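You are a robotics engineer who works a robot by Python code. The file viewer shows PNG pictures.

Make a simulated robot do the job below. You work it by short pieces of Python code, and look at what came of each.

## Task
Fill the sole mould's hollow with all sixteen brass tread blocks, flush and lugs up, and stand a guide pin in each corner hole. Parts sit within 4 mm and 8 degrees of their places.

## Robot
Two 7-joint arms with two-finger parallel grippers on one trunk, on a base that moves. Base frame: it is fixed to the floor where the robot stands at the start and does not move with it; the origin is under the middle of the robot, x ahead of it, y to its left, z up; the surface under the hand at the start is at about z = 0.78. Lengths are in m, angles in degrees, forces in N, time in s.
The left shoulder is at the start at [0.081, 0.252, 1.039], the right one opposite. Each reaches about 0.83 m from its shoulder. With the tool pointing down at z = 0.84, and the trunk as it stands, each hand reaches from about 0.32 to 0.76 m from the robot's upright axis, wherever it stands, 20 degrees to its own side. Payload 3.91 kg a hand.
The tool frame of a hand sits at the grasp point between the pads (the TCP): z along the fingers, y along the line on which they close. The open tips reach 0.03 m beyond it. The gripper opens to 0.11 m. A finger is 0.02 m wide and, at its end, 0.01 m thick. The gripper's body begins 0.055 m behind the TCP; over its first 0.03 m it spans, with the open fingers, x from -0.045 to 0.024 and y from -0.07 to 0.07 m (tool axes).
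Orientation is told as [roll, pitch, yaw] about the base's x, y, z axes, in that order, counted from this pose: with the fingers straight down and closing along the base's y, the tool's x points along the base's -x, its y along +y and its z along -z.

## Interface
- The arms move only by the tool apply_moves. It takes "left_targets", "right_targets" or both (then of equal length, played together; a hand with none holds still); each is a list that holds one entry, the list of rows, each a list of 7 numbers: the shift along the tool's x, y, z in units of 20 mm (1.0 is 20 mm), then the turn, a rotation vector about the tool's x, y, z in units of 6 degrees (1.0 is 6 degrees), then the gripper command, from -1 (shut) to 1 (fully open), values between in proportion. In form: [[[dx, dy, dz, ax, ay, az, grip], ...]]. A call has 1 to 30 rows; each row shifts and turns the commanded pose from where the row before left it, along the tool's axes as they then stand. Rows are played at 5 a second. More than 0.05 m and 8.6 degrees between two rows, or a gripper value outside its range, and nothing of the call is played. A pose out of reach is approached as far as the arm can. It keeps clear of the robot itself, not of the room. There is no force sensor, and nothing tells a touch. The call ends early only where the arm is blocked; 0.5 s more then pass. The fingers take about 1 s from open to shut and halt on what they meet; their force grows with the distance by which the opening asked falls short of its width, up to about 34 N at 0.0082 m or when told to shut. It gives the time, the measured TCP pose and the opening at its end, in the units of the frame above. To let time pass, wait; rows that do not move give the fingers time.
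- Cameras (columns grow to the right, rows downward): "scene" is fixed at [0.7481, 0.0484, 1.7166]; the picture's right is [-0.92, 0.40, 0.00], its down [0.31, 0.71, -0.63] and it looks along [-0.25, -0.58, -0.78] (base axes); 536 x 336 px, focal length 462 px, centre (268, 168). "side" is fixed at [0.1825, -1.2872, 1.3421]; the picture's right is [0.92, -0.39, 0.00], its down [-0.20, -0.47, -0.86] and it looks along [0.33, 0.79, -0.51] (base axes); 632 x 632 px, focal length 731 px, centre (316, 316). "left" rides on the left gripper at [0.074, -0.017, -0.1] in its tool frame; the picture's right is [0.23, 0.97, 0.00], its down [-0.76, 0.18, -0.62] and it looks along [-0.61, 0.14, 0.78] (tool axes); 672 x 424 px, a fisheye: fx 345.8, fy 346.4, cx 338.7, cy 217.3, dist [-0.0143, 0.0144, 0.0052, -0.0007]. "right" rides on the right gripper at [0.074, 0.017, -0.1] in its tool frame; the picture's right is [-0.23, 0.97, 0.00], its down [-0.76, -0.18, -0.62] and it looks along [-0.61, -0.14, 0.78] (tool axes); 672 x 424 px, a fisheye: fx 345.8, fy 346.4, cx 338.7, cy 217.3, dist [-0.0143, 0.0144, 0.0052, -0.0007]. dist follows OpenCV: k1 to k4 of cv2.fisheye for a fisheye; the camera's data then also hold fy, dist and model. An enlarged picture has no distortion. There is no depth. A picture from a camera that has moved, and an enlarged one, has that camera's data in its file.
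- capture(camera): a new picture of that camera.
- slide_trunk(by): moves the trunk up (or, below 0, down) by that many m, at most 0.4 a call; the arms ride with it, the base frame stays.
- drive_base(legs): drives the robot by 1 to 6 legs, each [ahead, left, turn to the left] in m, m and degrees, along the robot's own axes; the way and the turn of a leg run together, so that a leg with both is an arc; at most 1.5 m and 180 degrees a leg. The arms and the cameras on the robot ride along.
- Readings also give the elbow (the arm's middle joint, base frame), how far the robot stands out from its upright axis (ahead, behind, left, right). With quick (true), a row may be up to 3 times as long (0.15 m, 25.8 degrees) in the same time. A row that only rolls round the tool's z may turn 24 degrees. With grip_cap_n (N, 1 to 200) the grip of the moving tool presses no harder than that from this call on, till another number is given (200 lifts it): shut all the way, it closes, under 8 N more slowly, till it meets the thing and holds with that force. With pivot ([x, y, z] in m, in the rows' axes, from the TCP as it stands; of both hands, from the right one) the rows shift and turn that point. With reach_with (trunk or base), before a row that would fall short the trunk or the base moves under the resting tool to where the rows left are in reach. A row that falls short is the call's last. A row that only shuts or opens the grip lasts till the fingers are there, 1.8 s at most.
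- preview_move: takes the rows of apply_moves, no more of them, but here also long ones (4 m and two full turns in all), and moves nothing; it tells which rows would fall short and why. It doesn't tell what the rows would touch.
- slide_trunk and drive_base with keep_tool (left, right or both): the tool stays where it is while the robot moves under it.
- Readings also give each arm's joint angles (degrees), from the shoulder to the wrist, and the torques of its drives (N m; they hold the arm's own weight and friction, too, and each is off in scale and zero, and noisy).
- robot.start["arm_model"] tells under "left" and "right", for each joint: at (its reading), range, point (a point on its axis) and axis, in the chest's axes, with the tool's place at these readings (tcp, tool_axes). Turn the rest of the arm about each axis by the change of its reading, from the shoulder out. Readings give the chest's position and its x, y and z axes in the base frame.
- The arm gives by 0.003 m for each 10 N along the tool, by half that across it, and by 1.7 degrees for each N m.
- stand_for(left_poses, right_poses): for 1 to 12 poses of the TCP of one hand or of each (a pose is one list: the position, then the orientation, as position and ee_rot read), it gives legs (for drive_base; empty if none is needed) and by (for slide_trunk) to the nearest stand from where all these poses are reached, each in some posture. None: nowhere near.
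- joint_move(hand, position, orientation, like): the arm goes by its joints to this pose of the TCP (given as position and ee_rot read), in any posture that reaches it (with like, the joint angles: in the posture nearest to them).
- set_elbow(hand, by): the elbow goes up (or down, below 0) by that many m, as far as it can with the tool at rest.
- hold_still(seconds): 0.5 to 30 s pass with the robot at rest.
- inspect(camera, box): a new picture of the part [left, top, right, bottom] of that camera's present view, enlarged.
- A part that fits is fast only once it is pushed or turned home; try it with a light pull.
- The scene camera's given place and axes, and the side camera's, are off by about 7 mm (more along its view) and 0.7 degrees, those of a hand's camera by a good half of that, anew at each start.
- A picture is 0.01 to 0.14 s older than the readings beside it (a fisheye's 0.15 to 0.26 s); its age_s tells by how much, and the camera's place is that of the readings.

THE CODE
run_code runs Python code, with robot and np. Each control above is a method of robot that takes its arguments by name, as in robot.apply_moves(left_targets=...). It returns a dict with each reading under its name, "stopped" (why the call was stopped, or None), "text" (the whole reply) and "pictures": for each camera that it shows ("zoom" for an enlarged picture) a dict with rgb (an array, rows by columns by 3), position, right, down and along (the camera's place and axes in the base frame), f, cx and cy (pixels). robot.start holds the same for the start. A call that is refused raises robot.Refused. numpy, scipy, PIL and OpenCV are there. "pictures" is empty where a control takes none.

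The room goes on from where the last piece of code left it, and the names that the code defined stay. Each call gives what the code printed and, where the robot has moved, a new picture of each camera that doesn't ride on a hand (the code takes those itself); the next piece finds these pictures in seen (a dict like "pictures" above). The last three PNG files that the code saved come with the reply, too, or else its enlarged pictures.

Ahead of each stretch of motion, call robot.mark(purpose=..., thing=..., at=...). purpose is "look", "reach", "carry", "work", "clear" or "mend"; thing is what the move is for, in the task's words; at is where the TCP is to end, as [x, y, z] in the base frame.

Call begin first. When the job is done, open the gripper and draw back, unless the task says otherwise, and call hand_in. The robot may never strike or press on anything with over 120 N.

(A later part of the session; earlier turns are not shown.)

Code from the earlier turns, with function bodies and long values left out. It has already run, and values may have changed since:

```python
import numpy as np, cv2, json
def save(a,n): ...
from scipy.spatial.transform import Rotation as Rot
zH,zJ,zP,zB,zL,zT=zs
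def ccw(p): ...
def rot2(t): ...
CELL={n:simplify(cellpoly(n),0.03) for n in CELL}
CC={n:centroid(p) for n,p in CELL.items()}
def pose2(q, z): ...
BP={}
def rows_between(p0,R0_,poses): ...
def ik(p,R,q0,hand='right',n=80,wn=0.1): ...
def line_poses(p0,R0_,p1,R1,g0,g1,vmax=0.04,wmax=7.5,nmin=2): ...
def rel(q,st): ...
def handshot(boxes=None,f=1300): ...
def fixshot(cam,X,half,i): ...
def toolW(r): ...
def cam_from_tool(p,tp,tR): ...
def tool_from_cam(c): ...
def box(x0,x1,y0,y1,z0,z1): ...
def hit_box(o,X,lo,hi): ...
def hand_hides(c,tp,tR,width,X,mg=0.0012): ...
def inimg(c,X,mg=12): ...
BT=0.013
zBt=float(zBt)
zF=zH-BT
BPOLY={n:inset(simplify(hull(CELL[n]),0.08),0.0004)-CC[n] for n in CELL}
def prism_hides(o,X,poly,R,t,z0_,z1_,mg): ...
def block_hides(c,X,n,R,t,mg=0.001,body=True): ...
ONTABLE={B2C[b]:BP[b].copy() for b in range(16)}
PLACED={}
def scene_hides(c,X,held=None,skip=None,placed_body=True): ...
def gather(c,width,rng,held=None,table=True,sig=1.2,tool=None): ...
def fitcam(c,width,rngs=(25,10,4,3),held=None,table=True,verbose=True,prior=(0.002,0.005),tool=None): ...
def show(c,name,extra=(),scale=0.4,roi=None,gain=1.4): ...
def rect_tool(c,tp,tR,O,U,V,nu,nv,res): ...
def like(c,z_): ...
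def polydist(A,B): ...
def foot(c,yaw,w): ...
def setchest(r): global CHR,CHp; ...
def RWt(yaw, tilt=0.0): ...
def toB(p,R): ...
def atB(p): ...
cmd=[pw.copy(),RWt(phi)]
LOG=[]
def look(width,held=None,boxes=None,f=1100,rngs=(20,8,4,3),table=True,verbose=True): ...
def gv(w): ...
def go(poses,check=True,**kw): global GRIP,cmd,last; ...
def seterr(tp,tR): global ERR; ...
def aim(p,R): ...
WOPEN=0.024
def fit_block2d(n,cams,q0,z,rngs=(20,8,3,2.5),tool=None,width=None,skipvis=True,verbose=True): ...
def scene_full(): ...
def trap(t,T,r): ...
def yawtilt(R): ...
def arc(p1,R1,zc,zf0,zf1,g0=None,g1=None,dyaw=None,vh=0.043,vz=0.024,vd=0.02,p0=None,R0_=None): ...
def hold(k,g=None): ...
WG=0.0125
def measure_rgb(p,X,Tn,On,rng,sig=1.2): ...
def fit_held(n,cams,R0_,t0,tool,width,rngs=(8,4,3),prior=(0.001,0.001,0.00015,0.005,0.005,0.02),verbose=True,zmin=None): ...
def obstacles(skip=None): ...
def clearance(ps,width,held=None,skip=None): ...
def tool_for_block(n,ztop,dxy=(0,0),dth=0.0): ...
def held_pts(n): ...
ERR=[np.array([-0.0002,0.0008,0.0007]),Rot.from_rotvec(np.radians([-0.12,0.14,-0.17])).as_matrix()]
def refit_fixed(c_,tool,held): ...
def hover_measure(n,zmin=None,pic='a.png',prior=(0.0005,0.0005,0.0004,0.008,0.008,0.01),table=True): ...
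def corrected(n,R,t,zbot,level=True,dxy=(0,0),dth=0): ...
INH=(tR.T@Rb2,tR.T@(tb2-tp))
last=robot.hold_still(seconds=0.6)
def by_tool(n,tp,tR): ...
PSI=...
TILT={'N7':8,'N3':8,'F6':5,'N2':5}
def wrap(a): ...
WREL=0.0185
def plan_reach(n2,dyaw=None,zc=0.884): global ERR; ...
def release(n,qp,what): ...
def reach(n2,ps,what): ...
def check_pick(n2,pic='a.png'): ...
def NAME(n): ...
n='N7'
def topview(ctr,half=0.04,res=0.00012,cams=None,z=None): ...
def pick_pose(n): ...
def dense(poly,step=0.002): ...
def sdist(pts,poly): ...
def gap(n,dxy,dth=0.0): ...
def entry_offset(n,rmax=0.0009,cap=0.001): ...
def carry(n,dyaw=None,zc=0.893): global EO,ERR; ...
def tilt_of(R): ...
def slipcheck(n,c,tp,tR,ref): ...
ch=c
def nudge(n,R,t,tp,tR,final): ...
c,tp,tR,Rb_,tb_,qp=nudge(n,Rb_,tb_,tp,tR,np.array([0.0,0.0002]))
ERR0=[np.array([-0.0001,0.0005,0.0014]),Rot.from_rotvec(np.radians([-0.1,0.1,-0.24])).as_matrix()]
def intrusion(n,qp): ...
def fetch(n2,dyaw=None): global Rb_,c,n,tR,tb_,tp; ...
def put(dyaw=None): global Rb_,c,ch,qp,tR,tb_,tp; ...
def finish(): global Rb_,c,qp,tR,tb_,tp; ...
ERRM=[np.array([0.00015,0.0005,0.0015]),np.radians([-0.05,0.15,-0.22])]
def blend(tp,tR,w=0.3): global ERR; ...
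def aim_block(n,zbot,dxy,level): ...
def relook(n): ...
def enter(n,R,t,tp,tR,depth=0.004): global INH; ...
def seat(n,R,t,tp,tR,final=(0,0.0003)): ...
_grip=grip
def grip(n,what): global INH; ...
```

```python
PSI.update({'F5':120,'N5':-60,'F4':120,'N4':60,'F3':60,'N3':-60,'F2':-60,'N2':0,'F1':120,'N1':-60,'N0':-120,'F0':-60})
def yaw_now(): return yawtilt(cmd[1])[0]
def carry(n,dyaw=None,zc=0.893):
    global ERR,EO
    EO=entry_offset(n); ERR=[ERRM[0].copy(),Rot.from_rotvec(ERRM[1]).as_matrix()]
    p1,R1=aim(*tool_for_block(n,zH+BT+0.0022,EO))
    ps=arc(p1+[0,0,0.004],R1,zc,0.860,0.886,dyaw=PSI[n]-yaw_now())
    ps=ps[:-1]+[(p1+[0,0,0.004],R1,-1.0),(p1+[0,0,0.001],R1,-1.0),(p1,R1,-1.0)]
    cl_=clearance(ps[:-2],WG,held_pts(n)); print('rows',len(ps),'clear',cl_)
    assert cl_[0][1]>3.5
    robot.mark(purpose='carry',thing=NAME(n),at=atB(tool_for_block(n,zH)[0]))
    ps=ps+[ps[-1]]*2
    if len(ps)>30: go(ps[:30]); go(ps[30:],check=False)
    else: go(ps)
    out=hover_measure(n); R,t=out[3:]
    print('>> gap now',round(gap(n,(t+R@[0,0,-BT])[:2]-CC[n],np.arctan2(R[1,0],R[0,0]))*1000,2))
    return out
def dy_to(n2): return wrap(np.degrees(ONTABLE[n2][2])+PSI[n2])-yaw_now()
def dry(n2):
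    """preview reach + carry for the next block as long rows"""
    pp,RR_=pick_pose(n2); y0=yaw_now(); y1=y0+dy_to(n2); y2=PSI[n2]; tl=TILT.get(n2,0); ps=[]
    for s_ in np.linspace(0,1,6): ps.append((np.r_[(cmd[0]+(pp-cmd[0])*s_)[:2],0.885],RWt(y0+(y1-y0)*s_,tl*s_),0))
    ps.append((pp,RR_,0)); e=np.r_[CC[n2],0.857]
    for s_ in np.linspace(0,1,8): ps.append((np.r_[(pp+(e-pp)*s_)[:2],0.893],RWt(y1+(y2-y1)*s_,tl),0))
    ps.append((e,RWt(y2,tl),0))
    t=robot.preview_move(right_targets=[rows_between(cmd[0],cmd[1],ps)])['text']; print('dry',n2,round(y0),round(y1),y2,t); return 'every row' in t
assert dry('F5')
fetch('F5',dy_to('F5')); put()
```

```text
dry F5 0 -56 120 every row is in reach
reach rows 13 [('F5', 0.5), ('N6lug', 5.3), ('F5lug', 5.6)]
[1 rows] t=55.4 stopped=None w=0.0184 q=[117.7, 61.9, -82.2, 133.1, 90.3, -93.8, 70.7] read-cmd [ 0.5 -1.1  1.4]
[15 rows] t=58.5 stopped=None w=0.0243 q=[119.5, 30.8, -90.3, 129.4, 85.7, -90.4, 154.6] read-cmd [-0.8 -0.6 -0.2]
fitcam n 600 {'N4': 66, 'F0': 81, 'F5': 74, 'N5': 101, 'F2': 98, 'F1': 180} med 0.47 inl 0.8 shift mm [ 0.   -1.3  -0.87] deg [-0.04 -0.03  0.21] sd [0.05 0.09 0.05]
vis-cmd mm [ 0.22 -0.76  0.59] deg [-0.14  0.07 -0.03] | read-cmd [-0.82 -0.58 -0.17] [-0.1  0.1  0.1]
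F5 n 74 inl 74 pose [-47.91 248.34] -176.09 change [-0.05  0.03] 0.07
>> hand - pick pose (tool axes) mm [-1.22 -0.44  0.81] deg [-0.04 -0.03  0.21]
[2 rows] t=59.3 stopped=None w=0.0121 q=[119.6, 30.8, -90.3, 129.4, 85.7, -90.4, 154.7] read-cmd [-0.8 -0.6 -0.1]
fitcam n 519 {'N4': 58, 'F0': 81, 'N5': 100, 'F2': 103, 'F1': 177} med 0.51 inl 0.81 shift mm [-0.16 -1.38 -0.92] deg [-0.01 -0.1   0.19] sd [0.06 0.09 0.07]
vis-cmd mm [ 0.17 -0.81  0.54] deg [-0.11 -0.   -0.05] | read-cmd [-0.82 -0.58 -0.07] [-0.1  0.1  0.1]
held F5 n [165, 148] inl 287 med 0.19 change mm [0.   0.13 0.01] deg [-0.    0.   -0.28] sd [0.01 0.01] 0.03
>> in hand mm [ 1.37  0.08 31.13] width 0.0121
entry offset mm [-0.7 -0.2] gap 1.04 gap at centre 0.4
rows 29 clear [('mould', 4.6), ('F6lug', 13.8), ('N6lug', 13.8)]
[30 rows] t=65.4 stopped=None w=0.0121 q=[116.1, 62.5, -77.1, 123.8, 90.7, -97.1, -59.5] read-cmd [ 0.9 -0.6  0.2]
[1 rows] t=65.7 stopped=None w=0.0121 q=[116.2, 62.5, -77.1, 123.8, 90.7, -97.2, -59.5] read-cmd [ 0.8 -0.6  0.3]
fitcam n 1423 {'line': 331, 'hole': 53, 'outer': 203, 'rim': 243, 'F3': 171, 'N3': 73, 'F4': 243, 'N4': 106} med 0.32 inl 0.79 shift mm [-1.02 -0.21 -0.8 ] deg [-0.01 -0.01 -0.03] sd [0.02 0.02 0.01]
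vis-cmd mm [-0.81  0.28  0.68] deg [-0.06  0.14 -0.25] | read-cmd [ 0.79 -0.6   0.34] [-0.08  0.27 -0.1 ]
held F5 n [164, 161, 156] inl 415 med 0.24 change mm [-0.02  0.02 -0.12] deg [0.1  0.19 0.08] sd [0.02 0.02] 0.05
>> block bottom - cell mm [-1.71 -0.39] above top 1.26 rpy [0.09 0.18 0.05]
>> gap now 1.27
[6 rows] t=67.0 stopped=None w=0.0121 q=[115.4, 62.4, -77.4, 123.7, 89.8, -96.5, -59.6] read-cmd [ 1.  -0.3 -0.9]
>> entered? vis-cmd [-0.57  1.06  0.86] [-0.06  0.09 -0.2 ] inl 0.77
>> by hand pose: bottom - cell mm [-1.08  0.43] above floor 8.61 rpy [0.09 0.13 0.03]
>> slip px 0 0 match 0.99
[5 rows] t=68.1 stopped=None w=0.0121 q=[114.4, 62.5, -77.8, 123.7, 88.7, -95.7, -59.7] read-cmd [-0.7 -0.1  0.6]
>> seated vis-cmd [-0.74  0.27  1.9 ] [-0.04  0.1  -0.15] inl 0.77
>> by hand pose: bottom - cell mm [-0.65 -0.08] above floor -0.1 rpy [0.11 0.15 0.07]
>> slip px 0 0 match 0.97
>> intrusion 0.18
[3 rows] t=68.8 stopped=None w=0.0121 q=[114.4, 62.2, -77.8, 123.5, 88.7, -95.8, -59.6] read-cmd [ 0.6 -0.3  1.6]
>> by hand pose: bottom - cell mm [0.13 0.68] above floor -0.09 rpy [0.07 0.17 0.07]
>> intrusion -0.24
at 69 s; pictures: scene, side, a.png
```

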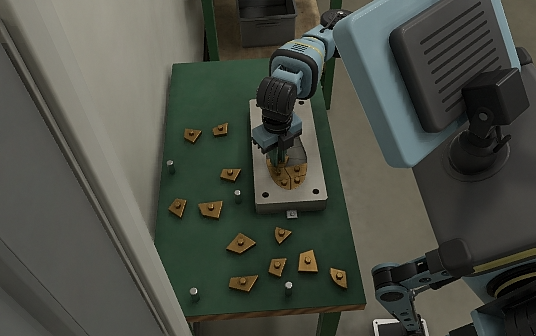

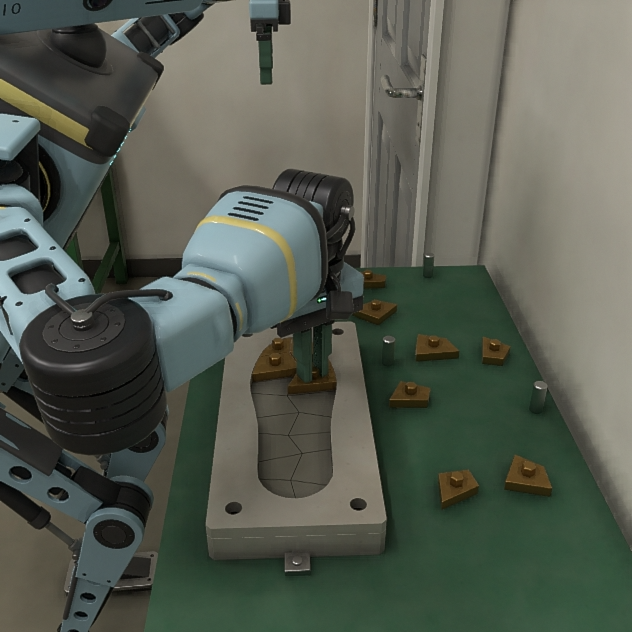

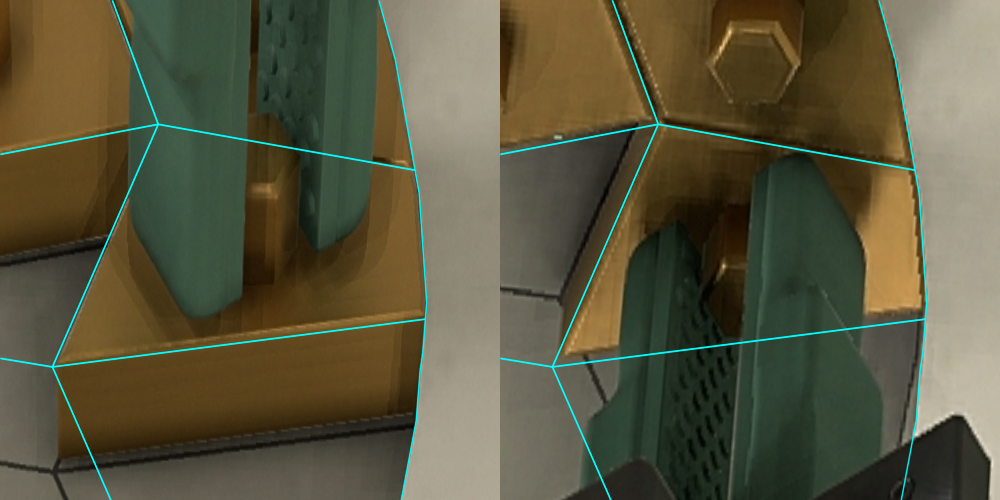

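```python
def set_errm(yaw):
    global ERRM
    e=np.array([-0.000175,0.0002])+rot2(np.radians(yaw))@np.array([0.000525,0.0003])
    ERRM=[np.r_[e,0.0012],np.radians([-0.03,0.14,-0.18])]
def block(n2):
    global ERR0
    assert dry(n2)
    set_errm(wrap(np.degrees(ONTABLE[n2][2])+PSI[n2])); ERR0=[ERRM[0]+[-0.0004,-0.0002,0.0001],Rot.from_rotvec(ERRM[1]).as_matrix()]
    fetch(n2,dy_to(n2)); set_errm(PSI[n2]); put()
block('N5')
```

```text
dry N5 121 111 -60 every row is in reach
reach rows 14 [('N5', 0.6), ('mould', 4.5), ('N5lug', 4.8)]
[1 rows] t=69.4 stopped=None w=0.0182 q=[114.3, 62.3, -77.9, 123.5, 88.5, -95.6, -59.7] read-cmd [-0.6  1.3 -0.5]
[16 rows] t=72.7 stopped=None w=0.0246 q=[117.1, 6.7, -84.9, 79.4, 82.6, -93.2, -38.3] read-cmd [ 0.3 -0.2 -1.1]
fitcam n 555 {'N4': 35, 'F0': 75, 'N5': 121, 'F2': 132, 'F1': 155, 'N0': 37} med 0.51 inl 0.81 shift mm [-0.05 -0.3  -0.23] deg [-0.15 -0.21 -0.07] sd [0.06 0.07 0.04]
vis-cmd mm [-0.62 -0.17  0.82] deg [-0.18 -0.07 -0.25] | read-cmd [ 0.35 -0.19 -1.07] [-0.28 -0.06 -0.05]
N5 n 117 inl 111 pose [121.07 358.02] 170.41 change [-0.04 -0.03] -0.14
>> hand - pick pose (tool axes) mm [ 0.67 -0.19  0.48] deg [-0.15 -0.21 -0.07]
[2 rows] t=73.5 stopped=None w=0.0124 q=[117.1, 6.7, -84.9, 79.5, 82.5, -93.1, -38.2] read-cmd [ 0.3 -0.3 -1.1]
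fitcam n 430 {'N4': 37, 'F0': 73, 'F2': 130, 'F1': 147, 'N0': 43} med 0.53 inl 0.77 shift mm [ 0.01 -0.37 -0.54] deg [-0.17 -0.19 -0.08] sd [0.07 0.08 0.07]
vis-cmd mm [-0.59 -0.28  0.49] deg [-0.2  -0.05 -0.26] | read-cmd [ 0.29 -0.31 -1.07] [-0.28 -0.06 -0.05]
held N5 n [113, 78] inl 178 med 0.21 change mm [-0.09 -0.16 -0.12] deg [-0.    0.01 -0.28] sd [0.03 0.02] 0.05
>> in hand mm [-0.79  0.14 31.32] width 0.0124
entry offset mm [0.2 0.3] gap 0.57 gap at centre 0.4
rows 29 clear [('mould', 4.9), ('N6lug', 10.1), ('F7lug', 13.6)]
[30 rows] t=79.6 stopped=None w=0.0124 q=[117.6, 67.1, -78.4, 133.1, 92.5, -96.1, 125.7] read-cmd [-0.6 -0.3  0.5]
[1 rows] t=79.9 stopped=None w=0.0124 q=[117.5, 67.1, -78.4, 133.1, 92.5, -96.1, 125.7] read-cmd [-0.4 -0.4  0.4]
fitcam n 950 {'line': 35, 'hole': 96, 'outer': 220, 'rim': 269, 'F3': 189, 'N3': 65, 'F4': 76} med 0.24 inl 0.89 shift mm [-0.62  0.51 -0.4 ] deg [-0.15 -0.05  0.09] sd [0.02 0.02 0.01]
vis-cmd mm [-0.07  0.17  1.02] deg [-0.18  0.09 -0.09] | read-cmd [-0.42 -0.38  0.35] [-0.26  0.09  0.1 ]
held N5 n [125, 167, 155] inl 426 med 0.18 change mm [0.04 0.08 0.02] deg [ 0.26 -0.13  0.07] sd [0.02 0.01] 0.03
>> block bottom - cell mm [-0.11  0.6 ] above top 2.04 rpy [ 0.11 -0.18  0.16]
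>> gap now 0.24
[6 rows] t=81.2 stopped=None w=0.0124 q=[116.7, 67.2, -78.8, 133.1, 91.5, -95.4, 125.5] read-cmd [-0.1 -0.3  0.2]
>> entered? vis-cmd [0.19 0.17 0.87] [-0.17  0.11  0.  ] inl 0.9
>> by hand pose: bottom - cell mm [0.19 0.41] above floor 8.73 rpy [ 0.12 -0.16  0.16]
>> slip px 0 0 match 0.98
[5 rows] t=82.3 stopped=None w=0.0124 q=[115.5, 67.3, -79.3, 133.3, 90.0, -94.5, 125.5] read-cmd [-0.3 -0.3  0.3]
>> seated vis-cmd [0.21 0.18 1.61] [-0.15  0.07  0.03] inl 0.87
>> by hand pose: bottom - cell mm [-0.05  0.45] above floor -0.19 rpy [ 0.14 -0.2   0.16]
>> slip px 0 0 match 0.97
>> intrusion -0.76
at 82 s; pictures: scene, side, a.png
```

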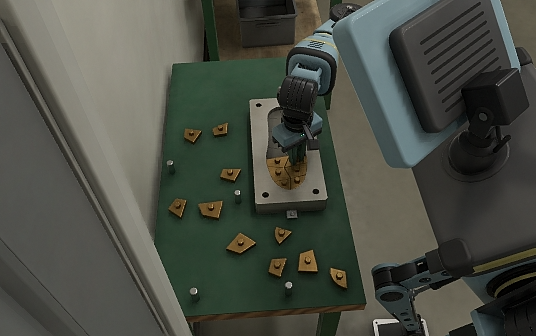

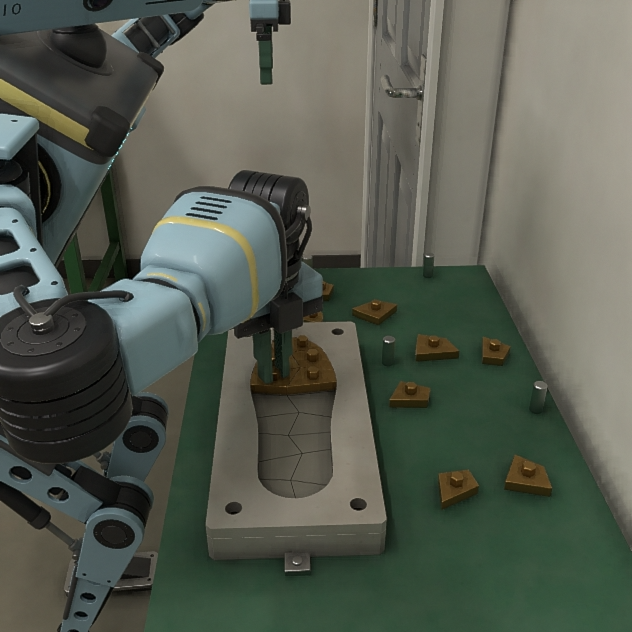

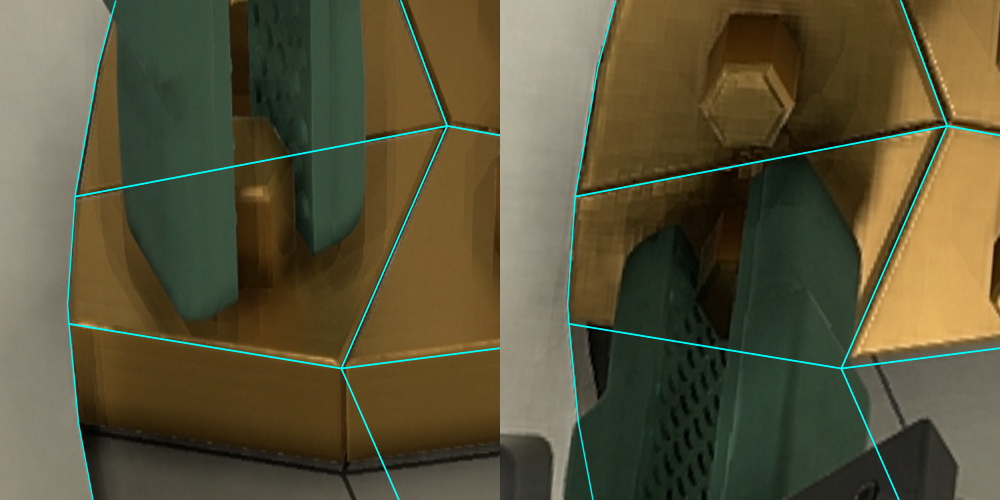

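```python
block('F4')
```

```text
dry F4 -60 -63 120 every row is in reach
reach rows 12 [('F4', 0.6), ('mould', 4.9), ('F4lug', 5.5)]
[1 rows] t=82.9 stopped=None w=0.0183 q=[115.4, 67.4, -79.4, 133.5, 89.9, -94.4, 125.5] read-cmd [-1.1 -0.7  0.1]
[14 rows] t=85.8 stopped=None w=0.0243 q=[117.0, 29.7, -82.9, 80.3, 83.3, -92.5, 112.8] read-cmd [ 0.7 -1.3  0.6]
fitcam n 495 {'line': 27, 'hole': 96, 'outer': 62, 'rim': 40, 'F3': 26, 'N3': 147, 'F4': 76, 'N4': 21} med 0.26 inl 0.93 shift mm [-0.85 -0.62 -0.49] deg [-0.07 -0.27 -0.05] sd [0.04 0.02 0.02]
vis-cmd mm [-0.51 -1.08  0.99] deg [-0.1  -0.13 -0.23] | read-cmd [ 0.7  -1.3   0.63] [-0.2  -0.18 -0.07]
F4 n 66 inl 62 pose [191.01 162.57] 177.28 change [-0.05  0.04] -0.09
>> hand - pick pose (tool axes) mm [-0.47 -0.74  0.31] deg [-0.07 -0.27 -0.05]
[2 rows] t=86.6 stopped=None w=0.0123 q=[117.0, 29.7, -82.9, 80.3, 83.3, -92.5, 112.8] read-cmd [ 0.6 -1.   0.8]
fitcam n 430 {'line': 27, 'hole': 96, 'outer': 62, 'rim': 41, 'F3': 36, 'N3': 149, 'N4': 19} med 0.22 inl 0.94 shift mm [-0.89 -0.44 -0.35] deg [-0.06 -0.3  -0.06] sd [0.04 0.03 0.02]
vis-cmd mm [-0.51 -0.89  1.13] deg [-0.09 -0.16 -0.24] | read-cmd [ 0.6  -1.02  0.83] [-0.16 -0.26 -0.07]
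held F4 n [154, 129] inl 280 med 0.24 change mm [ 0.1  -0.04 -0.17] deg [ 0.   -0.01 -0.24] sd [0.01 0.02] 0.04
>> in hand mm [ 0.32  0.08 31.99] width 0.0123
entry offset mm [-0.7  0.2] gap 1.01 gap at centre 0.29
rows 30 clear [('mould', 4.9), ('F5lug', 9.2), ('F6lug', 17.8)]
[30 rows] t=92.8 stopped=None w=0.0123 q=[115.8, 67.2, -77.0, 122.0, 90.7, -96.6, -65.4] read-cmd [ 0.9 -0.7  0.1]
[2 rows] t=93.3 stopped=None w=0.0123 q=[115.8, 67.1, -77.0, 122.0, 90.7, -96.6, -65.4] read-cmd [ 0.9 -0.7  0.2]
fitcam n 971 {'line': 313, 'outer': 203, 'rim': 237, 'F3': 176, 'N3': 42} med 0.25 inl 0.8 shift mm [-0.34  0.23 -0.43] deg [ 0.02 -0.11 -0.15] sd [0.02 0.02 0.01]
vis-cmd mm [-0.64  0.84  0.75] deg [-0.01  0.03 -0.33] | read-cmd [ 0.94 -0.74  0.18] [-0.    0.12 -0.17]
held F4 n [174, 170, 167] inl 449 med 0.16 change mm [ 0.19 -0.08  0.03] deg [-0.34  0.24  0.1 ] sd [0.01 0.01] 0.03
>> block bottom - cell mm [-0.42  0.4 ] above top 1.78 rpy [-0.32  0.12 -0.05]
>> gap now 0.74
[6 rows] t=94.6 stopped=None w=0.0123 q=[115.0, 67.2, -77.3, 122.0, 89.9, -95.9, -65.5] read-cmd [ 1.6 -0.5 -0.7]
>> entered? vis-cmd [0.01 0.66 1.04] [-0.03  0.03 -0.28] inl 0.76
>> by hand pose: bottom - cell mm [0.05 0.25] above floor 8.98 rpy [-0.34  0.12 -0.06]
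>> slip px 0 0 match 0.99
[5 rows] t=95.7 stopped=None w=0.0123 q=[114.0, 67.2, -77.7, 121.9, 88.9, -94.9, -65.7] read-cmd [-0.1 -0.4  0.4]
>> seated vis-cmd [-0.11  0.35  1.65] [-0.01 -0.   -0.27] inl 0.81
>> by hand pose: bottom - cell mm [0.46 0.11] above floor -0.2 rpy [-0.32  0.09 -0.06]
>> slip px 0 0 match 0.96
>> intrusion -0.6
at 96 s; pictures: scene, side, a.png
```

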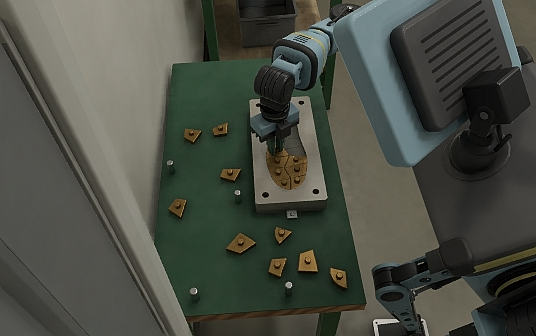

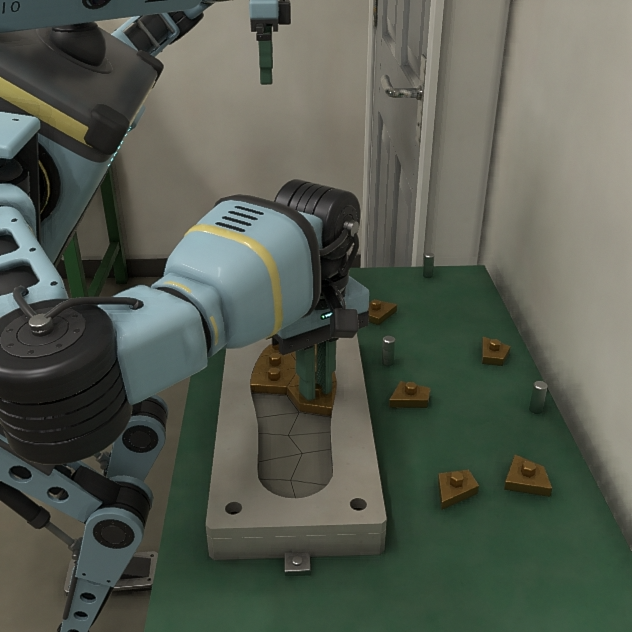

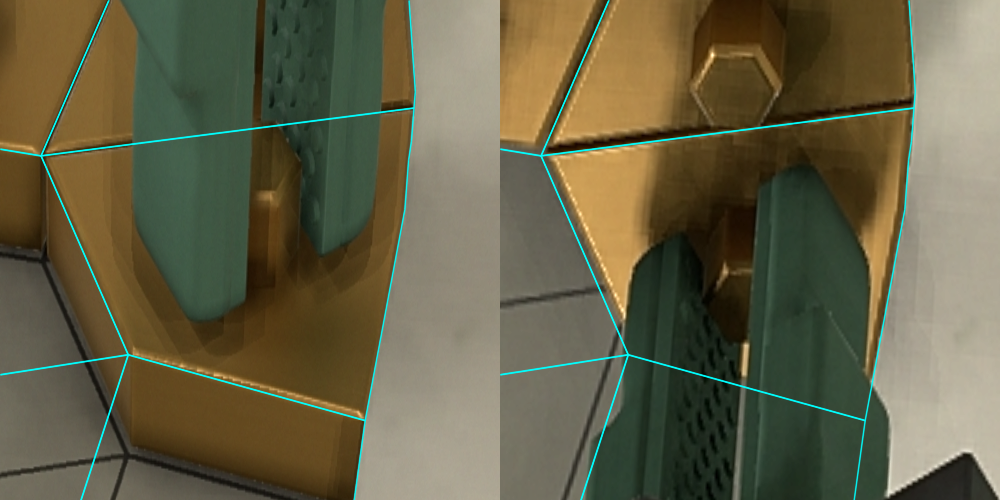

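```python
def enter(n,R,t,tp,tR,depth=0.004):
    global INH
    INH=(tR.T@R,tR.T@(t-tp)); blend(tp,tR,0.45); ERR[0]=ERR[0]+[0.0003,0.0001,0]; lv=tilt_of(R)>0.7
    pb_,Ra=aim_block(n,zH-depth,EO,lv); pa=pb_.copy(); pa[2]=cmd[0][2]-0.0003
    go([(pa,Ra,-1.0)]+[(pa+(pb_-pa)*s_,Ra,-1.0) for s_ in (0.3,0.7,1,1,1)],check=False)
    c,tp,tR=relook(n)
    dz=(tp-cmd[0]-ERR[0])[2]; print('>> entered? vis-cmd',((tp-cmd[0])*1000).round(2),Rot.from_matrix(tR@cmd[1].T).as_rotvec(degrees=True).round(2),'inl',c['inl'].round(2))
    R,t,qp=by_tool(n,tp,tR)
    return c,tp,tR,R,t,dz
block('N4')
```

```text
dry N4 120 102 60 every row is in reach
reach rows 13 [('N4', 0.6), ('N4lug', 4.8), ('mould', 5.1)]
[1 rows] t=96.3 stopped=None w=0.0185 q=[113.9, 67.2, -77.8, 121.9, 88.7, -94.8, -65.7] read-cmd [ 0.1  0.4 -1.2]
[15 rows] t=99.4 stopped=None w=0.0235 q=[116.3, 21.9, -84.3, 91.2, 83.3, -93.3, -33.1] read-cmd [-0.3  0.7 -1.2]
fitcam n 380 {'outer': 42, 'N3': 8, 'N4': 155, 'F0': 57, 'F2': 66, 'F1': 52} med 0.26 inl 0.88 shift mm [ 0.66 -0.05 -0.26] deg [-0.27 -0.02  0.28] sd [0.06 0.06 0.04]
vis-cmd mm [-0.65 -0.07  0.67] deg [-0.3   0.11  0.1 ] | read-cmd [-0.28  0.68 -1.17] [-0.25  0.2   0.2 ]
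N4 n 154 inl 144 pose [123.35 263.11] 41.61 change [ 0.02 -0.02] 0.0
>> hand - pick pose (tool axes) mm [ 0.57 -0.21  0.63] deg [-0.27 -0.02  0.28]
[2 rows] t=100.2 stopped=None w=0.0123 q=[116.3, 21.9, -84.2, 91.2, 83.3, -93.4, -32.6] read-cmd [-0.3  0.7 -1.1]
fitcam n 250 {'outer': 42, 'N3': 9, 'F0': 63, 'F2': 75, 'F1': 61} med 0.31 inl 0.86 shift mm [ 0.24  0.08 -0.2 ] deg [-0.36  0.05 -0.23] sd [0.11 0.07 0.04]
vis-cmd mm [-0.52 -0.11  0.61] deg [-0.39  0.19 -0.41] | read-cmd [-0.28  0.68 -1.07] [-0.23  0.1  -0.3 ]
held N4 n [172, 118] inl 290 med 0.19 change mm [-0.08 -0.14  0.01] deg [ 0.01  0.   -0.24] sd [0.01 0.01] 0.03
>> in hand mm [-0.71  0.11 31.3 ] width 0.0123
entry offset mm [ 0.6 -0.5] gap 0.88 gap at centre 0.38
rows 14 clear [('mould', 4.9), ('N5lug', 11.2), ('F4lug', 13.3)]
[16 rows] t=103.5 stopped=None w=0.0123 q=[115.5, 73.8, -76.0, 132.2, 92.5, -96.3, -1.8] read-cmd [ 2.  -1.1  0.4]
fitcam n 1290 {'line': 442, 'outer': 192, 'rim': 359, 'N2': 132, 'N1': 122, 'F3': 43} med 0.23 inl 0.83 shift mm [ 1.05 -0.54 -0.03] deg [ 0.15 -0.07  0.13] sd [0.01 0.02 0.02]
vis-cmd mm [0.88 0.65 1.39] deg [ 0.12  0.07 -0.05] | read-cmd [ 1.98 -1.11  0.37] [0.09 0.04 0.19]
held N4 n [171, 186, 157] inl 420 med 0.18 change mm [-0.01 -0.05 -0.27] deg [0.29 0.22 0.16] sd [0.01 0.01] 0.03
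>> block bottom - cell mm [ 1.65 -0.53] above top 2.12 rpy [0.44 0.14 0.29]
>> gap now -0.17
[6 rows] t=104.8 stopped=None w=0.0123 q=[114.7, 74.0, -76.3, 132.5, 91.7, -95.6, -1.3] read-cmd [1.  0.  0.7]
>> entered? vis-cmd [0.41 0.24 0.94] [ 0.1   0.1  -0.29] inl 0.81
>> by hand pose: bottom - cell mm [ 0.42 -1.04] above floor 8.66 rpy [ 0.42  0.17 -0.17]
>> slip px 0 0 match 0.98
[5 rows] t=105.9 stopped=None w=0.0123 q=[113.5, 74.0, -76.9, 132.6, 90.2, -94.5, -1.3] read-cmd [ 0.6 -1.1  0.2]
>> seated vis-cmd [0.76 0.09 1.32] [ 0.12  0.02 -0.37] inl 0.77
>> by hand pose: bottom - cell mm [ 0.84 -0.16] above floor -0.5 rpy [ 0.44  0.09 -0.16]
>> slip px 0 0 match 0.96
>> intrusion -0.04
at 106 s; pictures: scene, side, a.png
```

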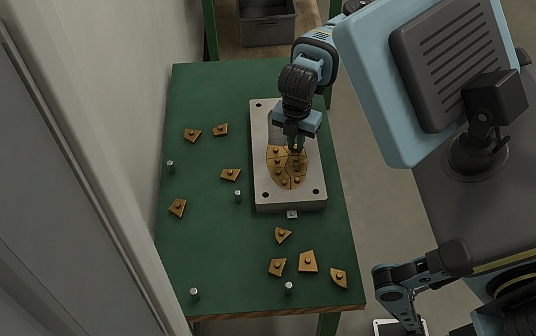

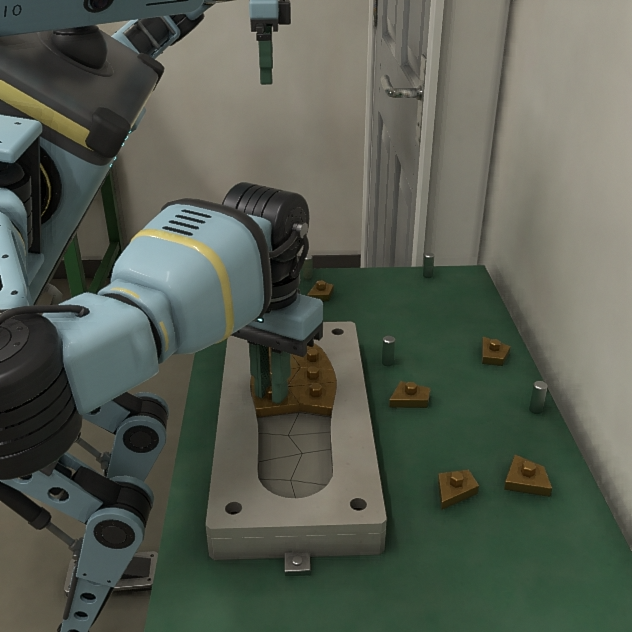

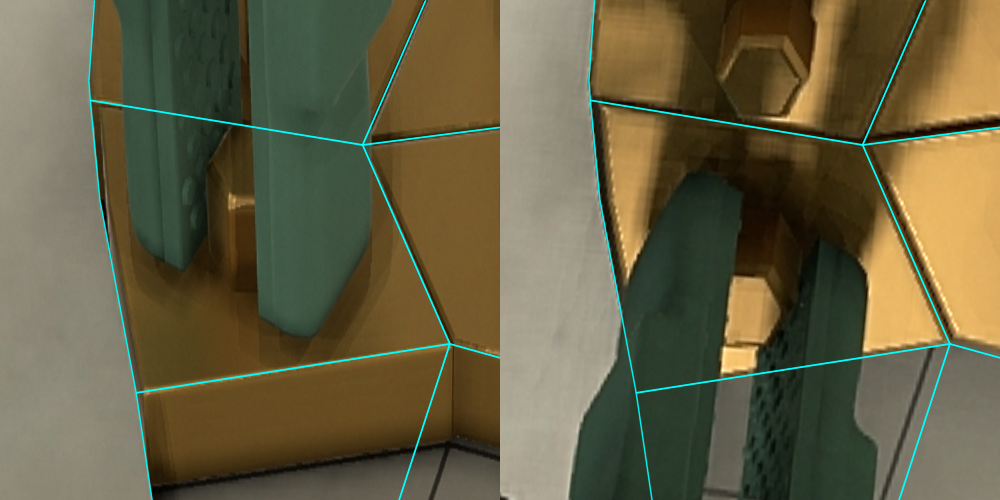

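```python
block('F3')
```

```text
dry F3 60 52 60 every row is in reach
reach rows 11 [('F3', 0.6), ('mould', 4.7), ('F3lug', 5.0)]
[1 rows] t=106.9 stopped=None w=0.0183 q=[113.5, 74.0, -76.9, 132.6, 90.2, -94.5, -1.3] read-cmd [ 0.6 -1.1  0.2]
[13 rows] t=109.6 stopped=None w=0.0245 q=[113.5, 48.0, -79.9, 95.1, 83.3, -92.8, -5.4] read-cmd [ 0.4 -0.6  0. ]
fitcam n 591 {'hole': 96, 'outer': 100, 'rim': 132, 'N2': 94, 'N1': 46, 'F3': 96, 'F0': 25, 'F2': 2} med 0.21 inl 0.9 shift mm [-0.51  0.17 -0.26] deg [ 0.04 -0.36  0.11] sd [0.03 0.02 0.02]
vis-cmd mm [-0.45  0.96  1.46] deg [ 0.01 -0.22 -0.07] | read-cmd [ 0.43 -0.63  0.03] [ 0.02 -0.28  0.05]
F3 n 102 inl 87 pose [145.81  58.9 ] -8.49 change [ 1.41 -0.13] -0.15
>> hand - pick pose (tool axes) mm [-0.3   0.2  -0.16] deg [ 0.04 -0.36  0.11]
[2 rows] t=110.4 stopped=None w=0.0125 q=[113.5, 48.0, -79.9, 95.1, 83.4, -92.9, -5.5] read-cmd [ 0.5 -0.6  0. ]
fitcam n 507 {'hole': 96, 'outer': 100, 'rim': 132, 'N2': 103, 'N1': 49, 'F0': 25, 'F2': 2} med 0.25 inl 0.87 shift mm [-0.5   0.11 -0.21] deg [ 0.09 -0.36  0.12] sd [0.03 0.02 0.02]
vis-cmd mm [-0.46  0.99  1.55] deg [ 0.06 -0.22 -0.06] | read-cmd [ 0.52 -0.6   0.03] [ 0.08 -0.2   0.15]
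held F3 n [126, 98] inl 218 med 0.12 change mm [0.04 0.   0.08] deg [0.   0.   0.02] sd [0.02 0.01] 0.03
>> in hand mm [ 0.46 -0.03 32.16] width 0.0125
entry offset mm [-0.7 -0.5] gap 0.94 gap at centre 0.36
rows 11 clear [('mould', 4.9), ('F4lug', 12.4), ('N4lug', 28.9)]
[13 rows] t=113.1 stopped=None w=0.0125 q=[114.4, 73.5, -75.0, 121.9, 90.7, -96.2, -11.8] read-cmd [ 1.3 -1.5  0.5]
fitcam n 1252 {'line': 325, 'hole': 90, 'outer': 200, 'rim': 294, 'N2': 202, 'N1': 141} med 0.34 inl 0.81 shift mm [-0.47  0.34 -0.07] deg [-0.09 -0.06 -0.24] sd [0.02 0.02 0.01]
vis-cmd mm [-0.3   0.76  1.1 ] deg [-0.12  0.08 -0.42] | read-cmd [ 1.25 -1.5   0.51] [-0.14  0.12 -0.3 ]
held F3 n [145, 138, 145] inl 392 med 0.16 change mm [ 0.05 -0.12 -0.25] deg [ 0.02  0.1  -0.06] sd [0.02 0.02] 0.03
>> block bottom - cell mm [-0.75 -0.72] above top 1.84 rpy [-0.07  0.04 -0.3 ]
>> gap now 0.97
[6 rows] t=114.4 stopped=None w=0.0125 q=[115.0, 73.7, -76.9, 121.9, 90.2, -95.1, -12.3] read-cmd [-0.3 -1.2 -0.6]
>> entered? vis-cmd [0.27 0.75 1.54] [-0.11  0.09 -0.08] inl 0.78
>> by hand pose: bottom - cell mm [-0.48 -0.67] above floor 9.39 rpy [-0.06  0.05  0.2 ]
>> slip px 0 0 match 0.99
[5 rows] t=115.5 stopped=None w=0.0125 q=[113.9, 73.5, -77.3, 121.8, 89.2, -94.0, -12.4] read-cmd [ 0.4 -1.2  0.3]
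>> seated vis-cmd [0.34 0.39 1.7 ] [-0.08  0.15  0.07] inl 0.74
>> by hand pose: bottom - cell mm [ 0.36 -0.12] above floor -0.3 rpy [-0.03  0.11  0.22]
>> slip px 0 0 match 0.98
>> intrusion -0.15
at 116 s; pictures: scene, side, a.png
```

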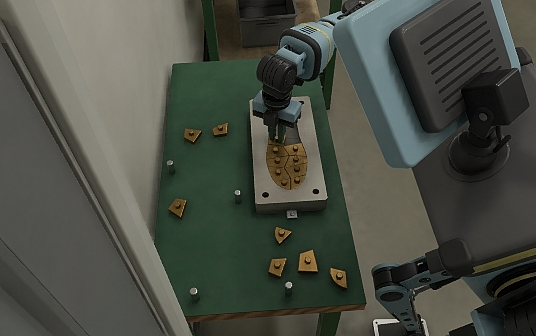

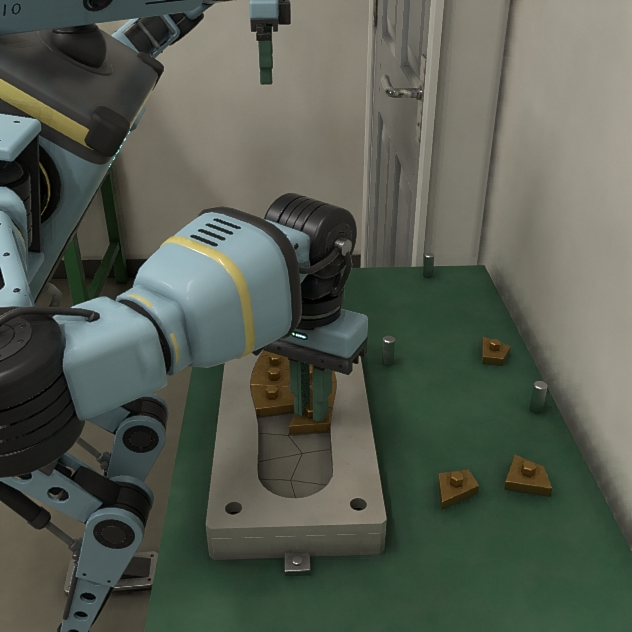

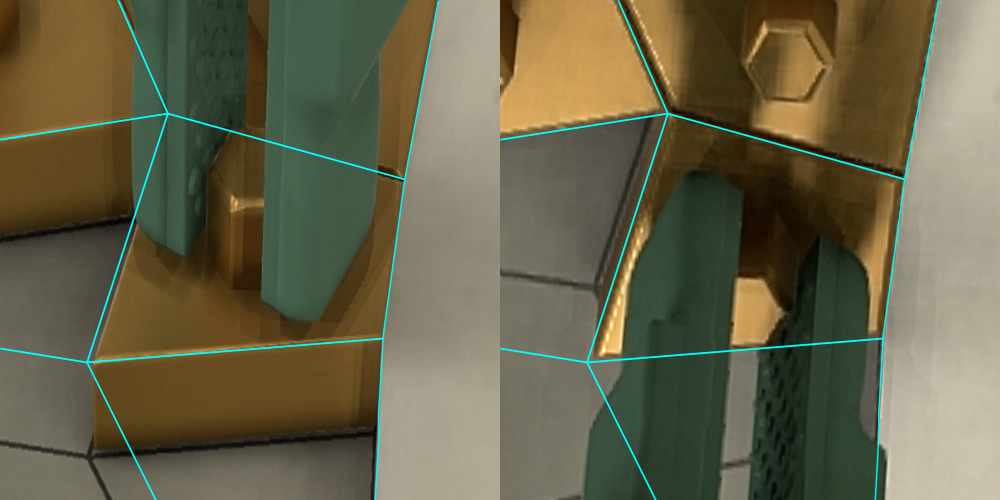

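```python
def plan_reach(n2,dyaw=None,zc=0.884):
    global ERR
    ERR=[ERR0[0].copy(),ERR0[1].copy()]
    p1,R1=aim(*pick_pose(n2))
    ps=arc(p1+[0,0,0.003],R1,zc,0.872,0.858,g0=gv(WREL),g1=gv(WOPEN),dyaw=dyaw,vz=0.016,vd=0.018)
    return ps+[(p1,R1,gv(WOPEN))]
block('N3')
```

```text
dry N3 60 8 -60 every row is in reach
reach rows 14 [('N3', 0.7), ('N3lug', 5.4), ('F3lug', 5.6)]
[1 rows] t=116.1 stopped=None w=0.0181 q=[113.8, 73.5, -77.3, 121.8, 89.1, -93.8, -11.9] read-cmd [ 0.3 -1.4 -0.6]
[16 rows] t=119.4 stopped=None w=0.0243 q=[117.1, 24.1, -81.2, 63.4, 77.7, -85.6, 30.6] read-cmd [ 0.9 -1.9  0.1]
fitcam n 123 {'N3': 123} med 0.16 inl 1.0 shift mm [-0.84 -1.24  1.11] deg [-0.08  0.04  0.03] sd [0.46 1.54 0.6 ]
vis-cmd mm [-0.99 -0.96  2.35] deg [-0.11  0.18 -0.15] | read-cmd [ 0.87 -1.88  0.09] [-0.   -0.06  0.01]
N3 n 123 inl 120 pose [271.21 150.15] 68.2 change [ 0. -0.] 0.0
>> hand - pick pose (tool axes) mm [ 0.92 -1.19 -1.19] deg [-0.08  0.04  0.03]
[2 rows] t=120.2 stopped=None w=0.0124 q=[117.1, 24.1, -81.3, 63.4, 77.7, -85.6, 30.6] read-cmd [ 0.9 -1.7 -0. ]
Traceback (most recent call last):
  File "code44", line 33, in grip
    out=_grip(n,what); INH[1][1]=0.00008
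  File "code38", line 7, in grip
    c,tp,tR=look(WG,held=(n,*pose2(q,zBt)))
            ~~~~^^^^^^^^^^^^^^^^^^^^^^^^^^^
  File "code25", line 8, in look
    h=handshot(boxes,f); c=fitcam(cam_from_tool(h,cmd[0]+ERR[0],ERR[1]@cmd[1]),width,rngs,held,table,verbose)
                           ~~~~~~^^^^^^^^^^^^^^^^^^^^^^^^^^^^^^^^^^^^^^^^^^^^^^^^^^^^^^^^^^^^^^^^^^^^^^^^^^^^
  File "code21", line 82, in fitcam
    X=np.concatenate([o[1] for o in ob]); q=np.concatenate([o[2] for o in ob]); nn=np.concatenate([o[3] for o in ob]); w=np.concatenate([np.full(len(o[1]),o[4]) for o in ob])
ValueError: need at least one array to concatenate
at 120 s; pictures: scene, side, a.png
```

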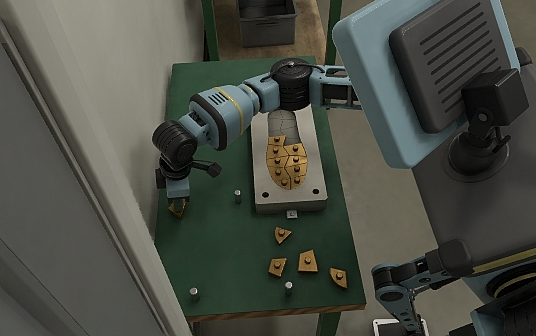

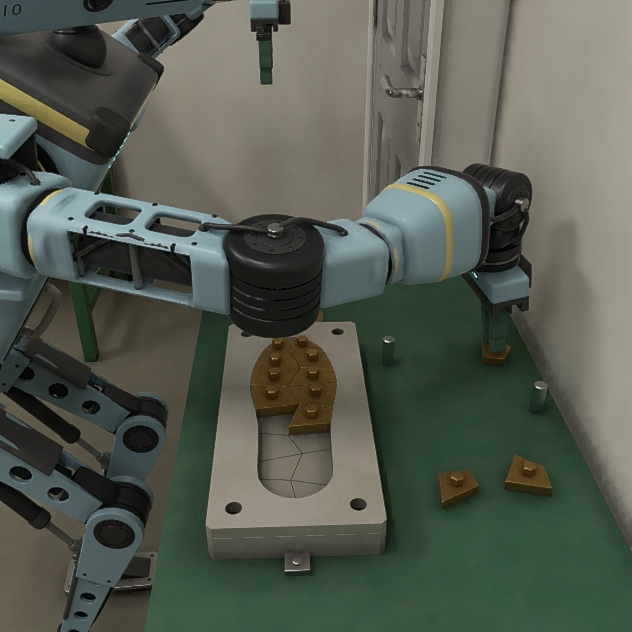

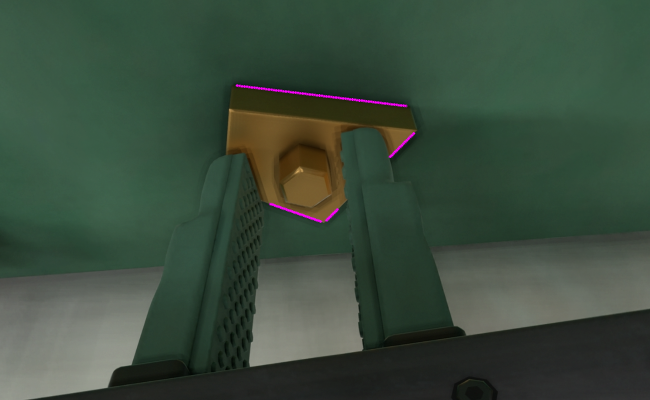

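```python
def inhand(n,q,tp,tR):
    global INH
    h=handshot([[250,100,420,270]],1100); c=cam_from_tool(h,tp,tR)
    t0=np.r_[q[:2],zBt]; t0=t0+tR[:,1]*((tp+tR[:,2]*0.026-t0)@tR[:,1]); t0[2]=zBt
    R,t,pts=fit_held(n,[c],pose2(q,zBt)[0],t0,(tp,tR),WG,prior=(0.001,0.001,0.0001,0.001,0.001,0.02))
    INH=(tR.T@R,tR.T@(t-tp)); print('>> in hand mm',(INH[1]*1000).round(2),'width',last['right_width']); INH[1][1]=0.00008
    assert 0.0105<last['right_width']<0.0135
    return c,tp,tR,R,t
def grip(n,what):
    robot.mark(purpose='reach',thing=what,at=atB(cmd[0]))
    go(hold(2,-1.0),check=False)
    return inhand(n,ONTABLE.pop(n),tp,tR)
print(n,n in ONTABLE)
c,tp,tR,Rb_,tb_=inhand(n,BP[5],tp,tR)
set_errm(PSI[n]); put()
```

```text
N3 False
held N3 n [88] inl 88 med 0.08 change mm [-1.67  0.08  2.4 ] deg [-0.   -0.    0.16] sd [0.06 0.03] 0.05
>> in hand mm [ 1.37  0.31 31.9 ] width 0.0124
entry offset mm [ 0.4 -0.2] gap 0.68 gap at centre 0.39
rows 16 clear [('mould', 4.9), ('F3lug', 12.7), ('F4lug', 12.7)]
[18 rows] t=123.9 stopped=None w=0.0124 q=[113.5, 76.3, -74.2, 134.2, 85.0, -99.5, 116.9] read-cmd [-1.7 -0.4  0.5]
fitcam n 574 {'line': 38, 'hole': 34, 'outer': 234, 'rim': 198, 'N1': 70} med 0.12 inl 0.97 shift mm [-0.91  0.74  0.34] deg [-0.01 -0.19 -0.01] sd [0.03 0.04 0.02]
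vis-cmd mm [-0.28  0.61  1.65] deg [-0.04 -0.05 -0.19] | read-cmd [-1.66 -0.37  0.49] [ 0.06 -0.12 -0.04]
held N3 n [98, 151, 130] inl 342 med 0.14 change mm [ 0.7  -1.19 -1.66] deg [ 0.09  0.05 -0.18] sd [0.02 0.01] 0.04
>> block bottom - cell mm [ 0.61 -0.66] above top 0.99 rpy [ 0.08 -0.14 -0.19]
>> gap now 0.25
[6 rows] t=125.2 stopped=None w=0.0124 q=[112.8, 76.2, -74.5, 134.4, 84.3, -99.0, 117.2] read-cmd [-0.6 -1.   0. ]
>> entered? vis-cmd [-0.14  0.78  1.12] [-0.04 -0.03 -0.37] inl 0.98
>> by hand pose: bottom - cell mm [-0.05  0.25] above floor 8.72 rpy [ 0.07 -0.11 -0.18]
>> slip px 0 0 match 0.99
[5 rows] t=126.3 stopped=None w=0.0124 q=[115.3, 76.3, -78.9, 134.5, 83.3, -97.2, 117.5] read-cmd [-0.2 -0.7  0.9]
>> seated vis-cmd [0.5  0.82 1.52] [-0.13 -0.07 -0.43] inl 1.0
>> by hand pose: bottom - cell mm [0.41 0.88] above floor -0.34 rpy [-0.02 -0.15 -0.2 ]
>> slip px 0 0 match 0.98
>> intrusion -1.27
at 126 s; pictures: scene, side, a.png
```

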